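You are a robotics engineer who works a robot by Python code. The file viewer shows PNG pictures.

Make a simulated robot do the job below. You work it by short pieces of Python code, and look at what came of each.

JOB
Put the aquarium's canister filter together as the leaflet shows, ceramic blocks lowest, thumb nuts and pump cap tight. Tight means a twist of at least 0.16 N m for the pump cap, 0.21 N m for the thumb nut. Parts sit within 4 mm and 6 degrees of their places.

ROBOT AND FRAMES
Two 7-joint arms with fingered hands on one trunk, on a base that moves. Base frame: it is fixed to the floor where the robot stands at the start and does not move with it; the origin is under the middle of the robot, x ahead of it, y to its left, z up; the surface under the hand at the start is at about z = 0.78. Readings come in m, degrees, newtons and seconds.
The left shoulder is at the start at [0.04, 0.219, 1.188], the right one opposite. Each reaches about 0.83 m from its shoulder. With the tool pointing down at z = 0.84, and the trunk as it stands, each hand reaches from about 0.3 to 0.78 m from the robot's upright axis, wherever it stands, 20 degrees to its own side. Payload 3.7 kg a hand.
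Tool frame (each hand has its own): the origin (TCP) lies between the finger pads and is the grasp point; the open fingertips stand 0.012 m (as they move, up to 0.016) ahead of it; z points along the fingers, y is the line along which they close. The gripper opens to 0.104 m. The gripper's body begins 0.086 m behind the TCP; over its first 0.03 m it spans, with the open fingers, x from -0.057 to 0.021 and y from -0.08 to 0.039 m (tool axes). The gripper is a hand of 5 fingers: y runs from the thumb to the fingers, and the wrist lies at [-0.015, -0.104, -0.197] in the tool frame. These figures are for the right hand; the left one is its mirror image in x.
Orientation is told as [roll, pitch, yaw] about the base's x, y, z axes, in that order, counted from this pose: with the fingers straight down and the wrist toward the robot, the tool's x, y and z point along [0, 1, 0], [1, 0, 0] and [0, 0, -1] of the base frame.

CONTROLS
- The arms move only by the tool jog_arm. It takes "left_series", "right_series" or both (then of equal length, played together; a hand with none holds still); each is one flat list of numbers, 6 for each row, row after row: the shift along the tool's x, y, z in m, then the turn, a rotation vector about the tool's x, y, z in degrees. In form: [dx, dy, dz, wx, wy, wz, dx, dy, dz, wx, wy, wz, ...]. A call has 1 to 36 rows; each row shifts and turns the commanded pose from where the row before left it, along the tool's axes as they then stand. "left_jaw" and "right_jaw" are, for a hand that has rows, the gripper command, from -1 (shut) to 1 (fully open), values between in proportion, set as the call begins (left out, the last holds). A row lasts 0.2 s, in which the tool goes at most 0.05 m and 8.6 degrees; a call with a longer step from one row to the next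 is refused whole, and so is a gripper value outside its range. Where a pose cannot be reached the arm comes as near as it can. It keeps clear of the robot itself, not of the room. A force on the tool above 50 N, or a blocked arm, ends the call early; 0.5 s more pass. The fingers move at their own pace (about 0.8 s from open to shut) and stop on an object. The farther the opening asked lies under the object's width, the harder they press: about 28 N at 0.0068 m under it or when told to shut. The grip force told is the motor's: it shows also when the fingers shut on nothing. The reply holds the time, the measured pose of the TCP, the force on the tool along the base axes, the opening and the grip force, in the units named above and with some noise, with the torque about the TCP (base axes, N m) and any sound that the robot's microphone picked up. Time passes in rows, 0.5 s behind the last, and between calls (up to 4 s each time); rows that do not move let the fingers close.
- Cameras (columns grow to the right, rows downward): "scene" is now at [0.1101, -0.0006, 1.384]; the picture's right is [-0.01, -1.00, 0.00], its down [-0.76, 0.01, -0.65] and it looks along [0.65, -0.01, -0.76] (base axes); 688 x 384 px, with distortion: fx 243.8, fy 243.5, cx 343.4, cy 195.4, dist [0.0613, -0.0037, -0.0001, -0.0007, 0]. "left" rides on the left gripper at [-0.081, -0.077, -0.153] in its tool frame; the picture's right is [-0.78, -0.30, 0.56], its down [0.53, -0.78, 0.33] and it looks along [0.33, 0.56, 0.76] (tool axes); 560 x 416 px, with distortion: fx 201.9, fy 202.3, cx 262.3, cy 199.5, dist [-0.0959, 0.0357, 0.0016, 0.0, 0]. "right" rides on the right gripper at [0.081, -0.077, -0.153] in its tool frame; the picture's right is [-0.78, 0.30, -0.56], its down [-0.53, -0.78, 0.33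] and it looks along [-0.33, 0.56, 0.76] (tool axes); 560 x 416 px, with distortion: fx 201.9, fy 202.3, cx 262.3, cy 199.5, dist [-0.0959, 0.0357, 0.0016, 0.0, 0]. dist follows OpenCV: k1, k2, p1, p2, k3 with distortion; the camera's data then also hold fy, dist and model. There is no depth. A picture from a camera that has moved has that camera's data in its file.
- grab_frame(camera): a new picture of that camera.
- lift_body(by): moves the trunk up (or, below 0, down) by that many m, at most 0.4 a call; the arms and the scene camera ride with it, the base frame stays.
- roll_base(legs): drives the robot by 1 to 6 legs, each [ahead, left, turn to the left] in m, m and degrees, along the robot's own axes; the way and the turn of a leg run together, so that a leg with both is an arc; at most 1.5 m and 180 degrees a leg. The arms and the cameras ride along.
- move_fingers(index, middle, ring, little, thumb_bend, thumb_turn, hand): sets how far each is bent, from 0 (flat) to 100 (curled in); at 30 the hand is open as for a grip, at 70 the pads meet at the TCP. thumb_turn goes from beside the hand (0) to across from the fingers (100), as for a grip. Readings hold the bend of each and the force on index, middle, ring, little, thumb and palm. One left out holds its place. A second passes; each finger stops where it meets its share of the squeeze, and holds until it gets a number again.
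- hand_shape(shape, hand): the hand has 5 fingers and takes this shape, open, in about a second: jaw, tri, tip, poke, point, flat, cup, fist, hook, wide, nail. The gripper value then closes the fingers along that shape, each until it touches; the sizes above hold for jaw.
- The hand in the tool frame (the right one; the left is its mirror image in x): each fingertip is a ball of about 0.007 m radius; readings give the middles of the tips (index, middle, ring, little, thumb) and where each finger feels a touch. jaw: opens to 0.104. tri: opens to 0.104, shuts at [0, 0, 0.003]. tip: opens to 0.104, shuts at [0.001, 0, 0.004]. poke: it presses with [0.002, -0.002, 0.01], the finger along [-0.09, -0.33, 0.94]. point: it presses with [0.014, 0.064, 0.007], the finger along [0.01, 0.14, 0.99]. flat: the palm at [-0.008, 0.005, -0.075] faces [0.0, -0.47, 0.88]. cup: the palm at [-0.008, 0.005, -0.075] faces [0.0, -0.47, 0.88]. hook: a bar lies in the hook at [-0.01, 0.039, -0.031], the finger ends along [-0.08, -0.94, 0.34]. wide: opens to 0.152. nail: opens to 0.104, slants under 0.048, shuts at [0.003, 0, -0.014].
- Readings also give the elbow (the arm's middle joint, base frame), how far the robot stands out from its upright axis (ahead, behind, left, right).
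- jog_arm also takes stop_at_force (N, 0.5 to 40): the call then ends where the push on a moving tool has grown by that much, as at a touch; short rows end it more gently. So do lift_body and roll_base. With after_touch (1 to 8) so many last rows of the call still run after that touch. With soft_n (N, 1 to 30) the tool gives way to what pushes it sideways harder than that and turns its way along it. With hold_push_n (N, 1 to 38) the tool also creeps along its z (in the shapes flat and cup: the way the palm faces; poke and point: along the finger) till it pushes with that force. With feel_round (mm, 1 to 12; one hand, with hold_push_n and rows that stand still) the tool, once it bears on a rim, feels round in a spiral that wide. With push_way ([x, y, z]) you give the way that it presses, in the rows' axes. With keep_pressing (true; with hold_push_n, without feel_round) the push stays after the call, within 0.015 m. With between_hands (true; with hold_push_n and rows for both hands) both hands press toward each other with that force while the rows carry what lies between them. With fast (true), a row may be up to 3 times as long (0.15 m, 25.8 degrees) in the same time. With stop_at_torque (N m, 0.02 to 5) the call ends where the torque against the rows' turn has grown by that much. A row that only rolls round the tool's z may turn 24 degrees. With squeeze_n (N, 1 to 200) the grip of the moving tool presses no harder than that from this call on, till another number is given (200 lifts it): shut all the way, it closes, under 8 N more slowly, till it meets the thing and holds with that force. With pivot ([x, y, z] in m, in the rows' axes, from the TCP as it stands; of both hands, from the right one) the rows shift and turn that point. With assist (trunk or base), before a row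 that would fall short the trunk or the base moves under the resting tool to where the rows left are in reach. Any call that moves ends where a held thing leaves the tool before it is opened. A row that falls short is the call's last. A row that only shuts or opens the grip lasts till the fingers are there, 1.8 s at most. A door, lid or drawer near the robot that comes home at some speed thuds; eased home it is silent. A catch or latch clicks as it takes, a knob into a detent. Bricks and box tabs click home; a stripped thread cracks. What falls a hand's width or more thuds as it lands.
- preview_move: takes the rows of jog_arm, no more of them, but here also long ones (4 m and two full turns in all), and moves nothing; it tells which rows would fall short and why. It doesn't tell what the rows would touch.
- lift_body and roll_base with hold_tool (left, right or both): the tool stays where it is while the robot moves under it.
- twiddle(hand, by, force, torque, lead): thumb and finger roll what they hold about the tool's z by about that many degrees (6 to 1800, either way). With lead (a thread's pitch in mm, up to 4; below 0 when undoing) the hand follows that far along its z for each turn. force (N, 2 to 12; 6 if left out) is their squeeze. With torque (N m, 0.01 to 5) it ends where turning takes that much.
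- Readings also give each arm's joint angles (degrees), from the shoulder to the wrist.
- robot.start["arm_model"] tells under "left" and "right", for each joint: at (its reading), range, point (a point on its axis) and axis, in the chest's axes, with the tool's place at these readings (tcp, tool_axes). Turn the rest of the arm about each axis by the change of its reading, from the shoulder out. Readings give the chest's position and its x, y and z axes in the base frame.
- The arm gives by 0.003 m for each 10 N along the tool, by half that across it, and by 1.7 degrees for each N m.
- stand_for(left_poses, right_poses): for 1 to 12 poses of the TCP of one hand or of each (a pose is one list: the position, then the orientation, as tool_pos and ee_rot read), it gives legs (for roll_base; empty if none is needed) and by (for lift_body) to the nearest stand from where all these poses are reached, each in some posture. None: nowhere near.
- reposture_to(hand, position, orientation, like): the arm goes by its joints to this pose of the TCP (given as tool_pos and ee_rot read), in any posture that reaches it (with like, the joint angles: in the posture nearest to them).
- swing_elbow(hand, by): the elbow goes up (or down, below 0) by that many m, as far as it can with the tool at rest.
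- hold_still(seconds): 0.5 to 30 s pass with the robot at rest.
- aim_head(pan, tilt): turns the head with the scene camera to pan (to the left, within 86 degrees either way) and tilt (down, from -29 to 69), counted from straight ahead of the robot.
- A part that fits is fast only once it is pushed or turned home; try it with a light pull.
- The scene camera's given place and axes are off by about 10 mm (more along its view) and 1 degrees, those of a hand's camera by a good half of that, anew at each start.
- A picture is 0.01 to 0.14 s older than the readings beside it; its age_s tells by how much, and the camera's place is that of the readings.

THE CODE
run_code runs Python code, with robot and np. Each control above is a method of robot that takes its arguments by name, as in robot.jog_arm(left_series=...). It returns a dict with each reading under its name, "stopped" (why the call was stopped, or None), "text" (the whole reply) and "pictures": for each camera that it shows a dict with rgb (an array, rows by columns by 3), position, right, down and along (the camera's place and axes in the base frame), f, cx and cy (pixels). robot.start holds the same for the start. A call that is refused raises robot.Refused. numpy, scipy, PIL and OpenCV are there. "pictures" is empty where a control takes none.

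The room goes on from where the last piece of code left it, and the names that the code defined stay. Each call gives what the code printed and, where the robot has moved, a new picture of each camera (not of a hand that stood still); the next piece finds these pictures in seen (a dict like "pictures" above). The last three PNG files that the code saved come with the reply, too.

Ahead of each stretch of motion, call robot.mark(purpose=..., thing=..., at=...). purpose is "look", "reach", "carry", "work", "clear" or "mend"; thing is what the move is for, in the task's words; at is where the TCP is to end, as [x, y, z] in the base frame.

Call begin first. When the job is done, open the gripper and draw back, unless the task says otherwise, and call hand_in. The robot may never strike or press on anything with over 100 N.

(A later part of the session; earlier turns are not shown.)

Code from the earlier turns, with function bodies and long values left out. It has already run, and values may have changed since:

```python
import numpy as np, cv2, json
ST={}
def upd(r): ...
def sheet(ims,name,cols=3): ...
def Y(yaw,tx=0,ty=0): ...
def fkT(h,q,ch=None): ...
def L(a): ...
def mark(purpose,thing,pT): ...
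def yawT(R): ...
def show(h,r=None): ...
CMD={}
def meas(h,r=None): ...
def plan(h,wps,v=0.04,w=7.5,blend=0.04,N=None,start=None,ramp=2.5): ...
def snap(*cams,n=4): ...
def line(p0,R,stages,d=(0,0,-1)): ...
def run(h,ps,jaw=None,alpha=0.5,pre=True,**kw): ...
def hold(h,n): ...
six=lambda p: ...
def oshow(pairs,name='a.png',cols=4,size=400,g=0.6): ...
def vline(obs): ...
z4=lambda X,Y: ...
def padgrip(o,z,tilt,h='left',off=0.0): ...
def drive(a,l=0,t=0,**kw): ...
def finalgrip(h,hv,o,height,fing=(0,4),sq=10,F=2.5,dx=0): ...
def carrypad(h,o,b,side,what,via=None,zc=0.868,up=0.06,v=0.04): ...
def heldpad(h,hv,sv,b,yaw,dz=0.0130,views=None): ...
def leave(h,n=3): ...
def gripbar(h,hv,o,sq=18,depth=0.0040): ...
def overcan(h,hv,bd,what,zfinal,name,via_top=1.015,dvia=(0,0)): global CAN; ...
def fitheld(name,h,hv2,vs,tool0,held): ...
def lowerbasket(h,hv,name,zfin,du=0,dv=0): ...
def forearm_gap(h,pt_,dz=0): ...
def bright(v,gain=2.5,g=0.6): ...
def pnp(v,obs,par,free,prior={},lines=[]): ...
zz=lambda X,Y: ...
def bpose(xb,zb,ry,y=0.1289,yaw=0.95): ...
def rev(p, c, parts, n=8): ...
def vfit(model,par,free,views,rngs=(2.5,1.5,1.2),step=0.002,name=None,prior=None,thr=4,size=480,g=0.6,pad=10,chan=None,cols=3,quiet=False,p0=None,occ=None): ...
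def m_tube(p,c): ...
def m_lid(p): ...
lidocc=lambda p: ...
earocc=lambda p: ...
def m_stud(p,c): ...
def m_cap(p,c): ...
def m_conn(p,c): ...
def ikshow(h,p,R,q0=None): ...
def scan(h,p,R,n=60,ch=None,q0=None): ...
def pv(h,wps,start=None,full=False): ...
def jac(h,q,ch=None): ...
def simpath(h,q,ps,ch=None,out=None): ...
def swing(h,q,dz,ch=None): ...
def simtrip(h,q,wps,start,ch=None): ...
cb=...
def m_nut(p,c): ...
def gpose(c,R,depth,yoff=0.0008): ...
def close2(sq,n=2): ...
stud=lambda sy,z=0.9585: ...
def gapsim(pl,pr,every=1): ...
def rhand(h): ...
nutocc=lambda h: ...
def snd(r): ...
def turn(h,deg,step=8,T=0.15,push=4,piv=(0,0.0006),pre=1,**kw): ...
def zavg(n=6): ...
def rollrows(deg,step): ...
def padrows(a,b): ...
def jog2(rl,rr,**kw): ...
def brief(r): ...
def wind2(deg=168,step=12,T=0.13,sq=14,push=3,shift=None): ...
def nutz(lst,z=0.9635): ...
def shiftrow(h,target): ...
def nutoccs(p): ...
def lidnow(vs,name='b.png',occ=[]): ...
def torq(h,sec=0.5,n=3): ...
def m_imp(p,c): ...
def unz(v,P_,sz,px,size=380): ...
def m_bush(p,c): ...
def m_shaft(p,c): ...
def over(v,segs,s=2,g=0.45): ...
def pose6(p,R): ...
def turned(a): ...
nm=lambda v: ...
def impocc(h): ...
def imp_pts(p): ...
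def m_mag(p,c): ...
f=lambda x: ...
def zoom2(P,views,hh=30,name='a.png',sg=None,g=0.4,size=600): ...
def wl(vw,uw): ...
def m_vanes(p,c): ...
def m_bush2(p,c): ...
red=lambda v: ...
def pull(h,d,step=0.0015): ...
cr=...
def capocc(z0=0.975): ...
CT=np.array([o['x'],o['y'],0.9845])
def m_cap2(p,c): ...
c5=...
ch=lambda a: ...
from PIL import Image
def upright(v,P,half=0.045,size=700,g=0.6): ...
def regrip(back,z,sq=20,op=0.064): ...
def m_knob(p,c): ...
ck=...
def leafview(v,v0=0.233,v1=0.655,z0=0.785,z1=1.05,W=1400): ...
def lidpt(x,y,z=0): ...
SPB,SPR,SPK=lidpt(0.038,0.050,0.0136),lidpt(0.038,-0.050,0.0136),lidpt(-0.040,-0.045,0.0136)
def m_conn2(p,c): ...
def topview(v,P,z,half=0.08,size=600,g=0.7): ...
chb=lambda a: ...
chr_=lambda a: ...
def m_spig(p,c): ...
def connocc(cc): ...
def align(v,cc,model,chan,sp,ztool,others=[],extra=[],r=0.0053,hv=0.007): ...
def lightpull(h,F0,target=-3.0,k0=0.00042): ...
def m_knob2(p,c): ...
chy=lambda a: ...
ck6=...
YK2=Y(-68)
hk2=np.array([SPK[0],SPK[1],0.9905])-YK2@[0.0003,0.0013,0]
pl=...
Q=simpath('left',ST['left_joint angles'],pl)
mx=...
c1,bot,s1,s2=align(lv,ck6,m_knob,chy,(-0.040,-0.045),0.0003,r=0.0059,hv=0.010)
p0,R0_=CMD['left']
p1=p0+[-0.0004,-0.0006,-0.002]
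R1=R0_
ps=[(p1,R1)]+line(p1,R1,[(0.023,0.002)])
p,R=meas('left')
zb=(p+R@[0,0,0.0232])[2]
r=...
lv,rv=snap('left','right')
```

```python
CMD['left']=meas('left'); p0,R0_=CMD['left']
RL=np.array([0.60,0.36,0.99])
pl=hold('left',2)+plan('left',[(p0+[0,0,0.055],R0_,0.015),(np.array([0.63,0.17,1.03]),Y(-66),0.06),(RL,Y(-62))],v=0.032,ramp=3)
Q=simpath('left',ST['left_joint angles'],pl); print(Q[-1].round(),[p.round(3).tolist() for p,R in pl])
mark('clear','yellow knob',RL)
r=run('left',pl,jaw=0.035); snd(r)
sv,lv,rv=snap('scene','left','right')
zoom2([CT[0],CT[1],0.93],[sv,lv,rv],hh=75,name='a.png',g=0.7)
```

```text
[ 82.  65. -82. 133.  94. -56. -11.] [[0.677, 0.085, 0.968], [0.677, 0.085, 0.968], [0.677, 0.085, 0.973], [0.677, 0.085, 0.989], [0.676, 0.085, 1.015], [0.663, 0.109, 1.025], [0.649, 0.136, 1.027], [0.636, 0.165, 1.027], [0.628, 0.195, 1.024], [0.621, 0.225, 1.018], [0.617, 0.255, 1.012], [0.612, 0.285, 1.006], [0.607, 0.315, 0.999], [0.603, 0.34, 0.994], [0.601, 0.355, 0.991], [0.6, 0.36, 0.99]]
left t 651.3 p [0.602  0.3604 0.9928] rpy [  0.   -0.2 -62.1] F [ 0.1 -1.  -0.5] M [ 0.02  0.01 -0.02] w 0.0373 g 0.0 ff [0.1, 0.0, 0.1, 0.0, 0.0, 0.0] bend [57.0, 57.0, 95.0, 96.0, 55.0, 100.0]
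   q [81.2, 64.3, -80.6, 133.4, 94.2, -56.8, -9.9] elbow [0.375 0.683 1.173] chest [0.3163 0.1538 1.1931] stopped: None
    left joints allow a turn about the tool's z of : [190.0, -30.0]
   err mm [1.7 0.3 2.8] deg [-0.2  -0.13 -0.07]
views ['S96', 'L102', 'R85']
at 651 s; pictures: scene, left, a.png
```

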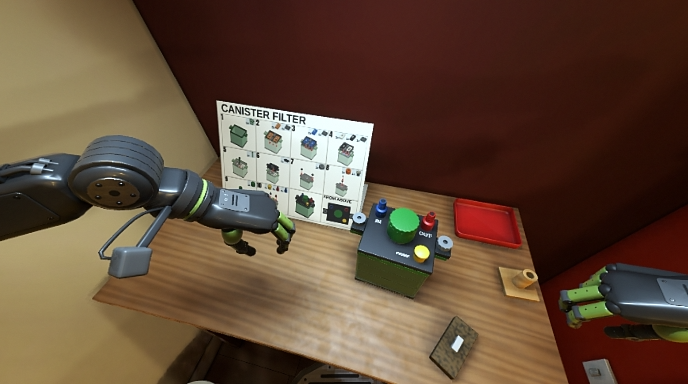

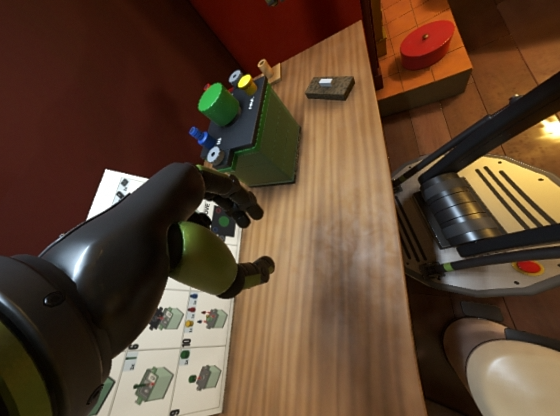

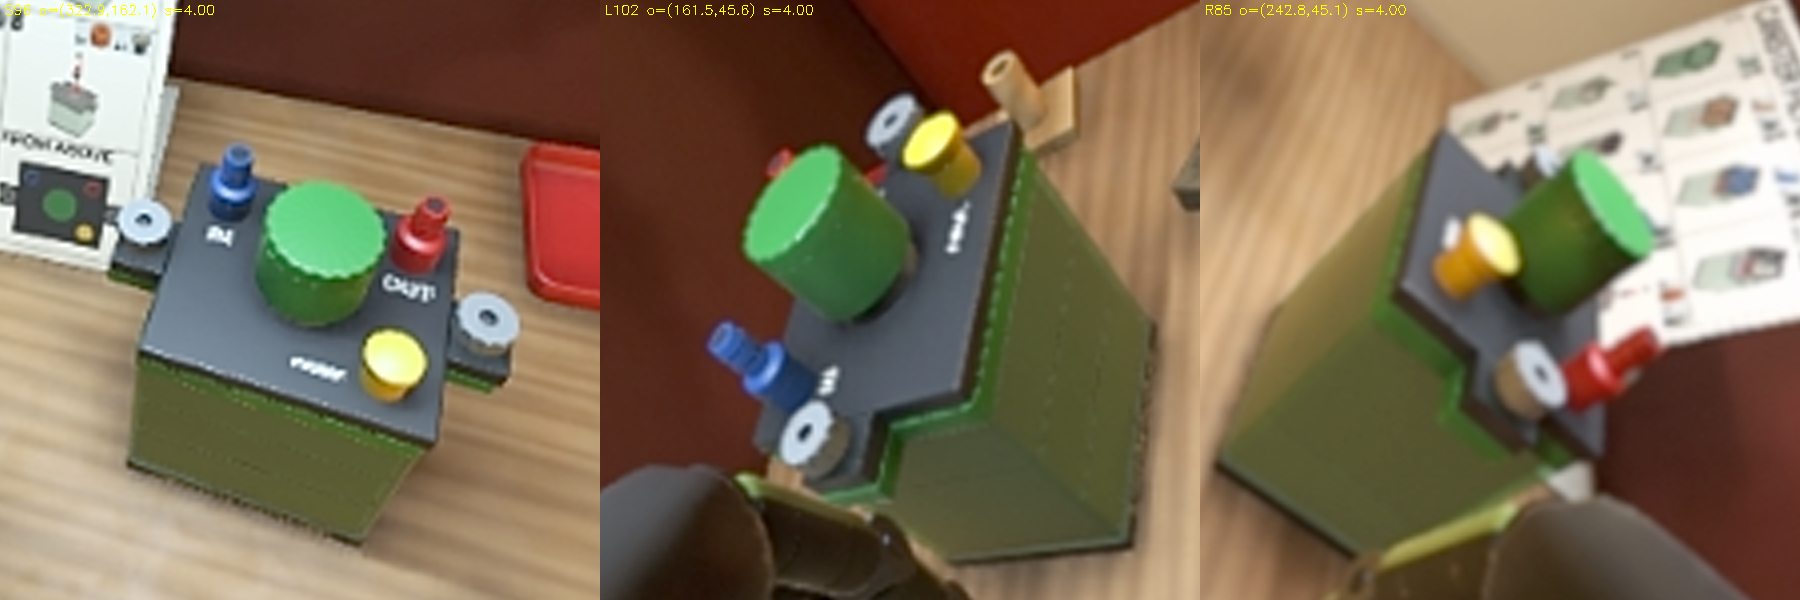

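```python
ims=[]
for nme,model,c0,chan,vs in(('red',m_conn,dict(cr,x=SPR[0],y=SPR[1],z=0.9888,rx=0,ry=0),chr_,[sv,rv]),('blue',m_conn,dict(cb,x=SPB[0],y=SPB[1],z=0.9888,rx=0,ry=0),chb,[sv,lv,'L101']),('knob',m_knob,dict(ck,x=SPK[0],y=SPK[1],z=0.9683,rx=0,ry=0),chy,[sv,lv,rv]),('cap',m_cap2,dict(c5,x=CT[0],y=CT[1],z=1.0,rx=0,ry=0),ch,[sv,lv,rv])):
    print(nme,np.round([c0['x'],c0['y'],c0['z']],4)); vfit(model,c0,['x','y','z','rx','ry'],[nm(v) for v in vs],chan=chan,size=300,rngs=(2,1.5,1.2),prior={'rx':3,'ry':3}); ims+=vfit.ims
sheet(ims,'a.png',6)
a=lidnow([sv,lv],occ=[capocc(0.958)],name=None)
A=leafview('S94',W=1000); B=leafview('L97',W=1000)
Image.fromarray(np.hstack([A,B])).save('b.png')
Image.fromarray(np.hstack([leafview('L93',W=1000),leafview('R76',W=1000)])).save('c.png')
```

```text
red [0.755  0.0734 0.9888]
{'x': (0.7544, 0.35), 'y': (0.0735, 0.27), 'z': (0.9916, 0.3), 'rx': (0.37, 0.63), 'ry': (1.99, 0.76)} med 0.25 n 118
blue [0.7626 0.1731 0.9888]
{'x': (0.7644, 0.34), 'y': (0.173, 0.15), 'z': (0.9888, 0.23), 'rx': (-0.17, 0.36), 'ry': (1.17, 0.57)} med 0.31 n 186
knob [0.6776 0.0842 0.9683]
{'x': (0.6776, 0.23), 'y': (0.0841, 0.2), 'z': (0.9688, 0.19), 'rx': (0.4, 0.79), 'ry': (-1.79, 0.85)} med 0.31 n 146
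cap [0.7209 0.1261 1.    ]
{'x': (0.7201, 0.28), 'y': (0.1267, 0.21), 'z': (0.9991, 0.14), 'rx': (-1.29, 0.4), 'ry': (-1.34, 0.59)} med 0.31 n 307
{'x': (0.722, 0.17), 'y': (0.1266, 0.2), 'yaw': (-4.73, 0.16)} med 0.29 n 191
at 651 s; pictures: a.png, b.png, c.png
```

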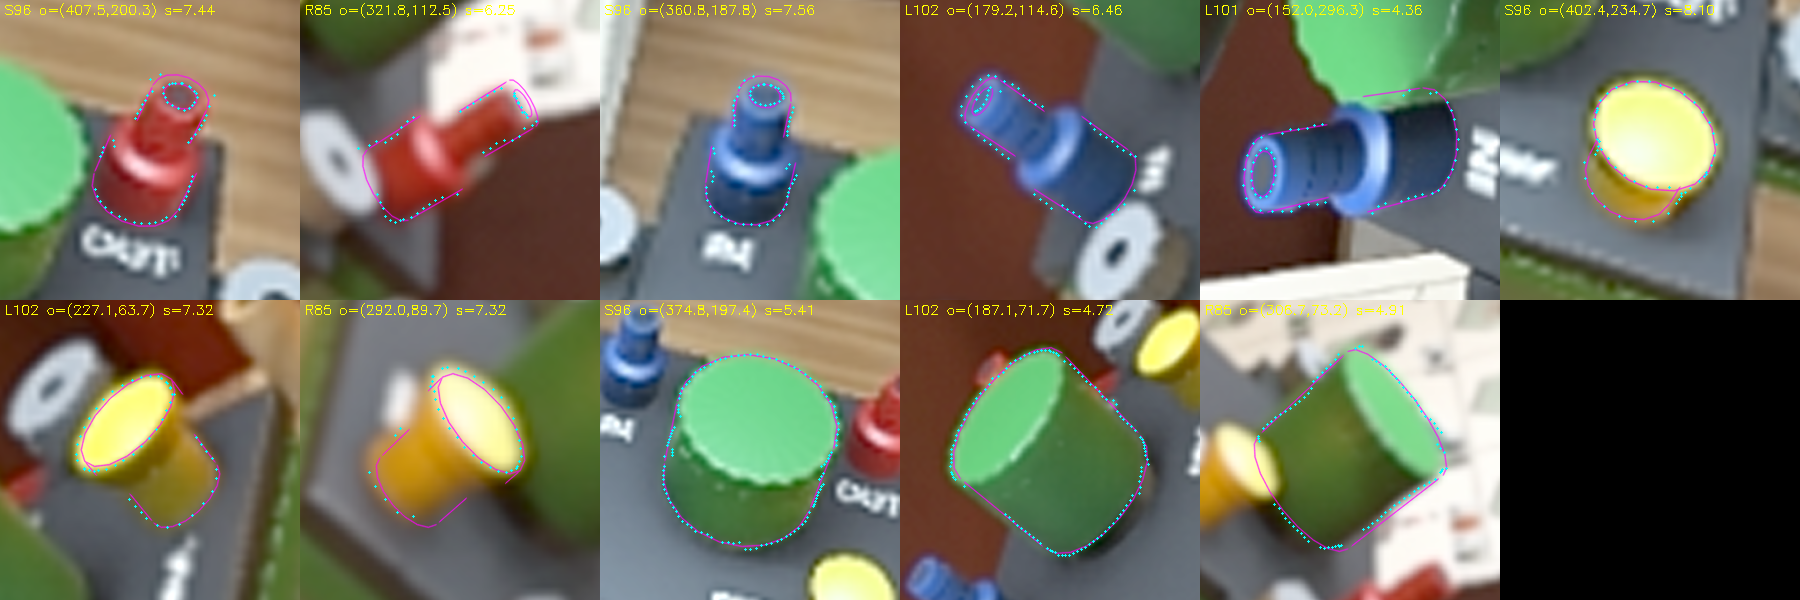

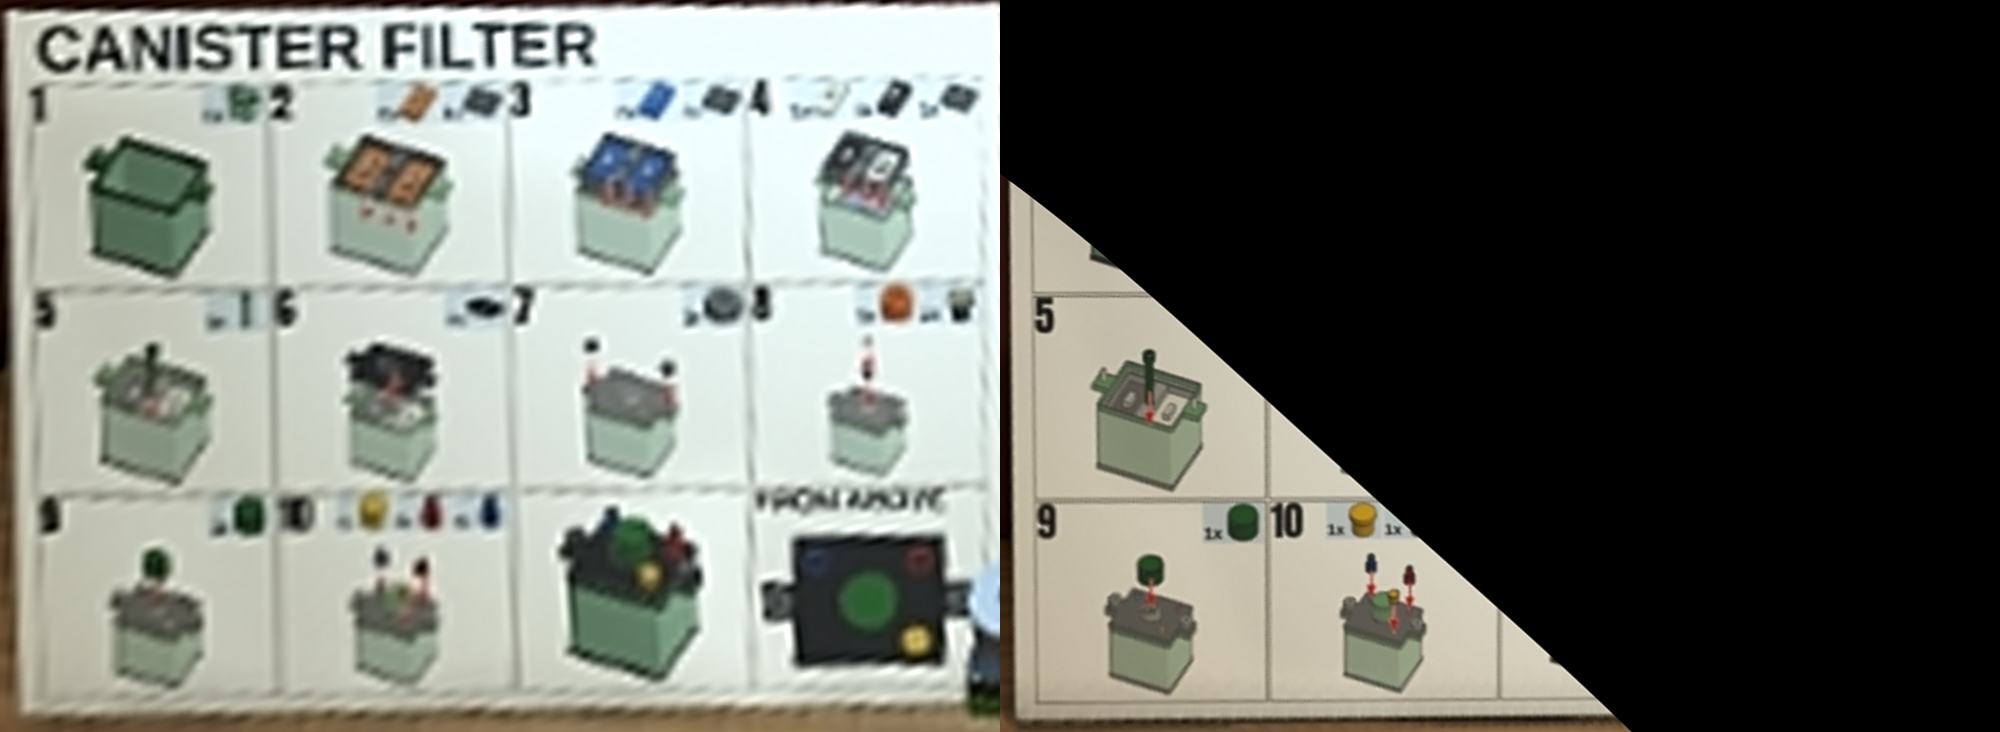

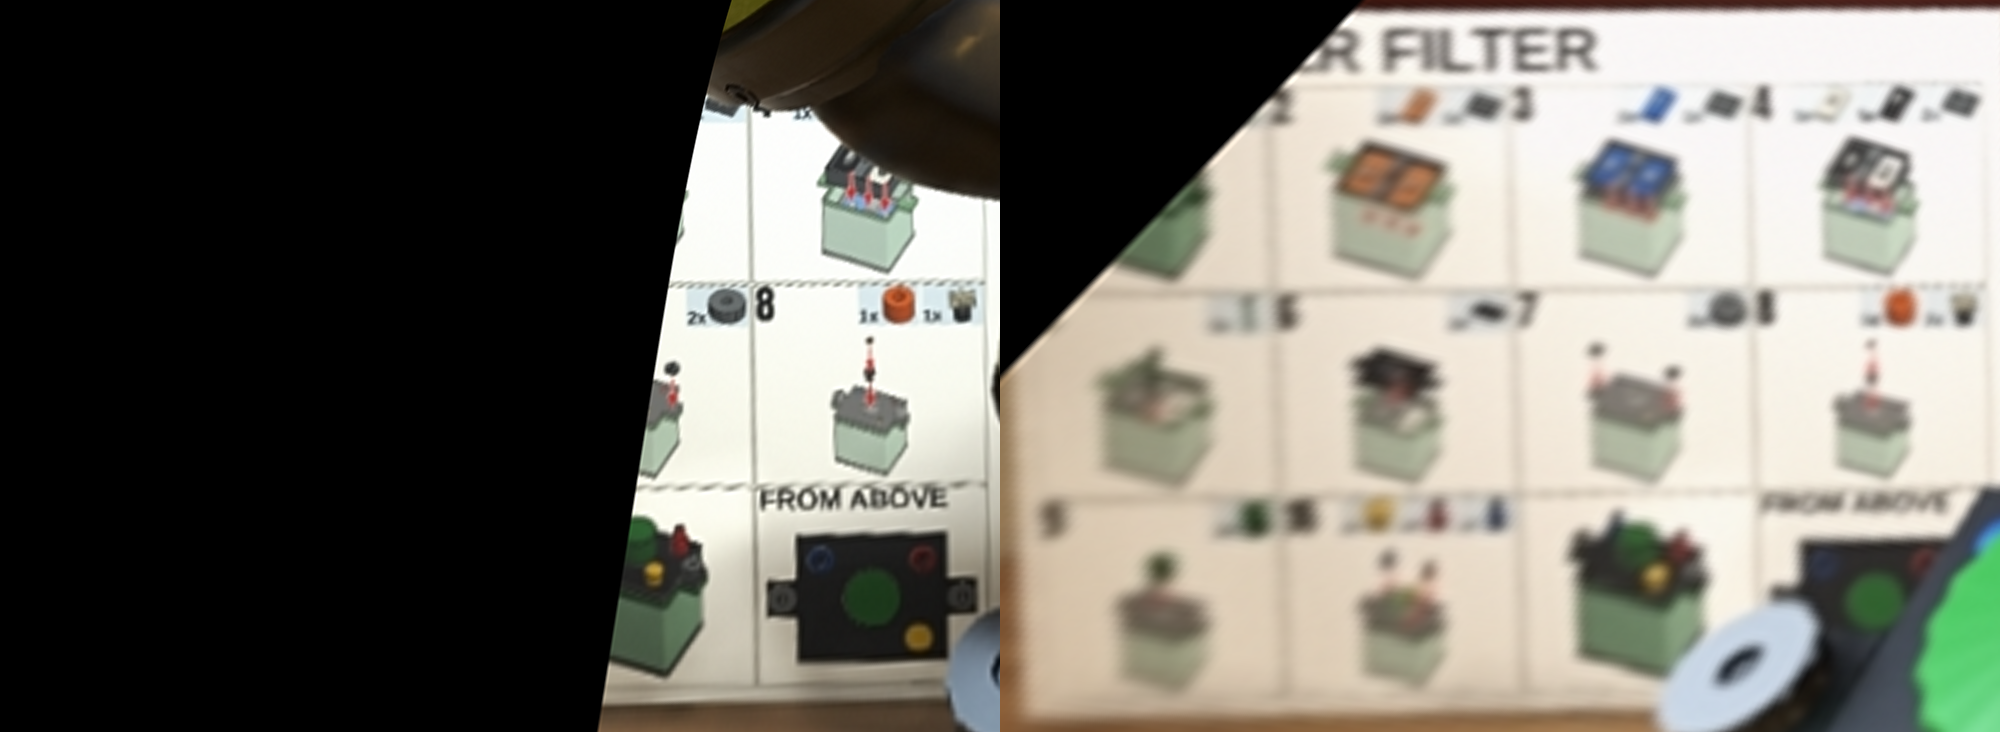

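Request:
hand_in()

```text
Handed in.
```

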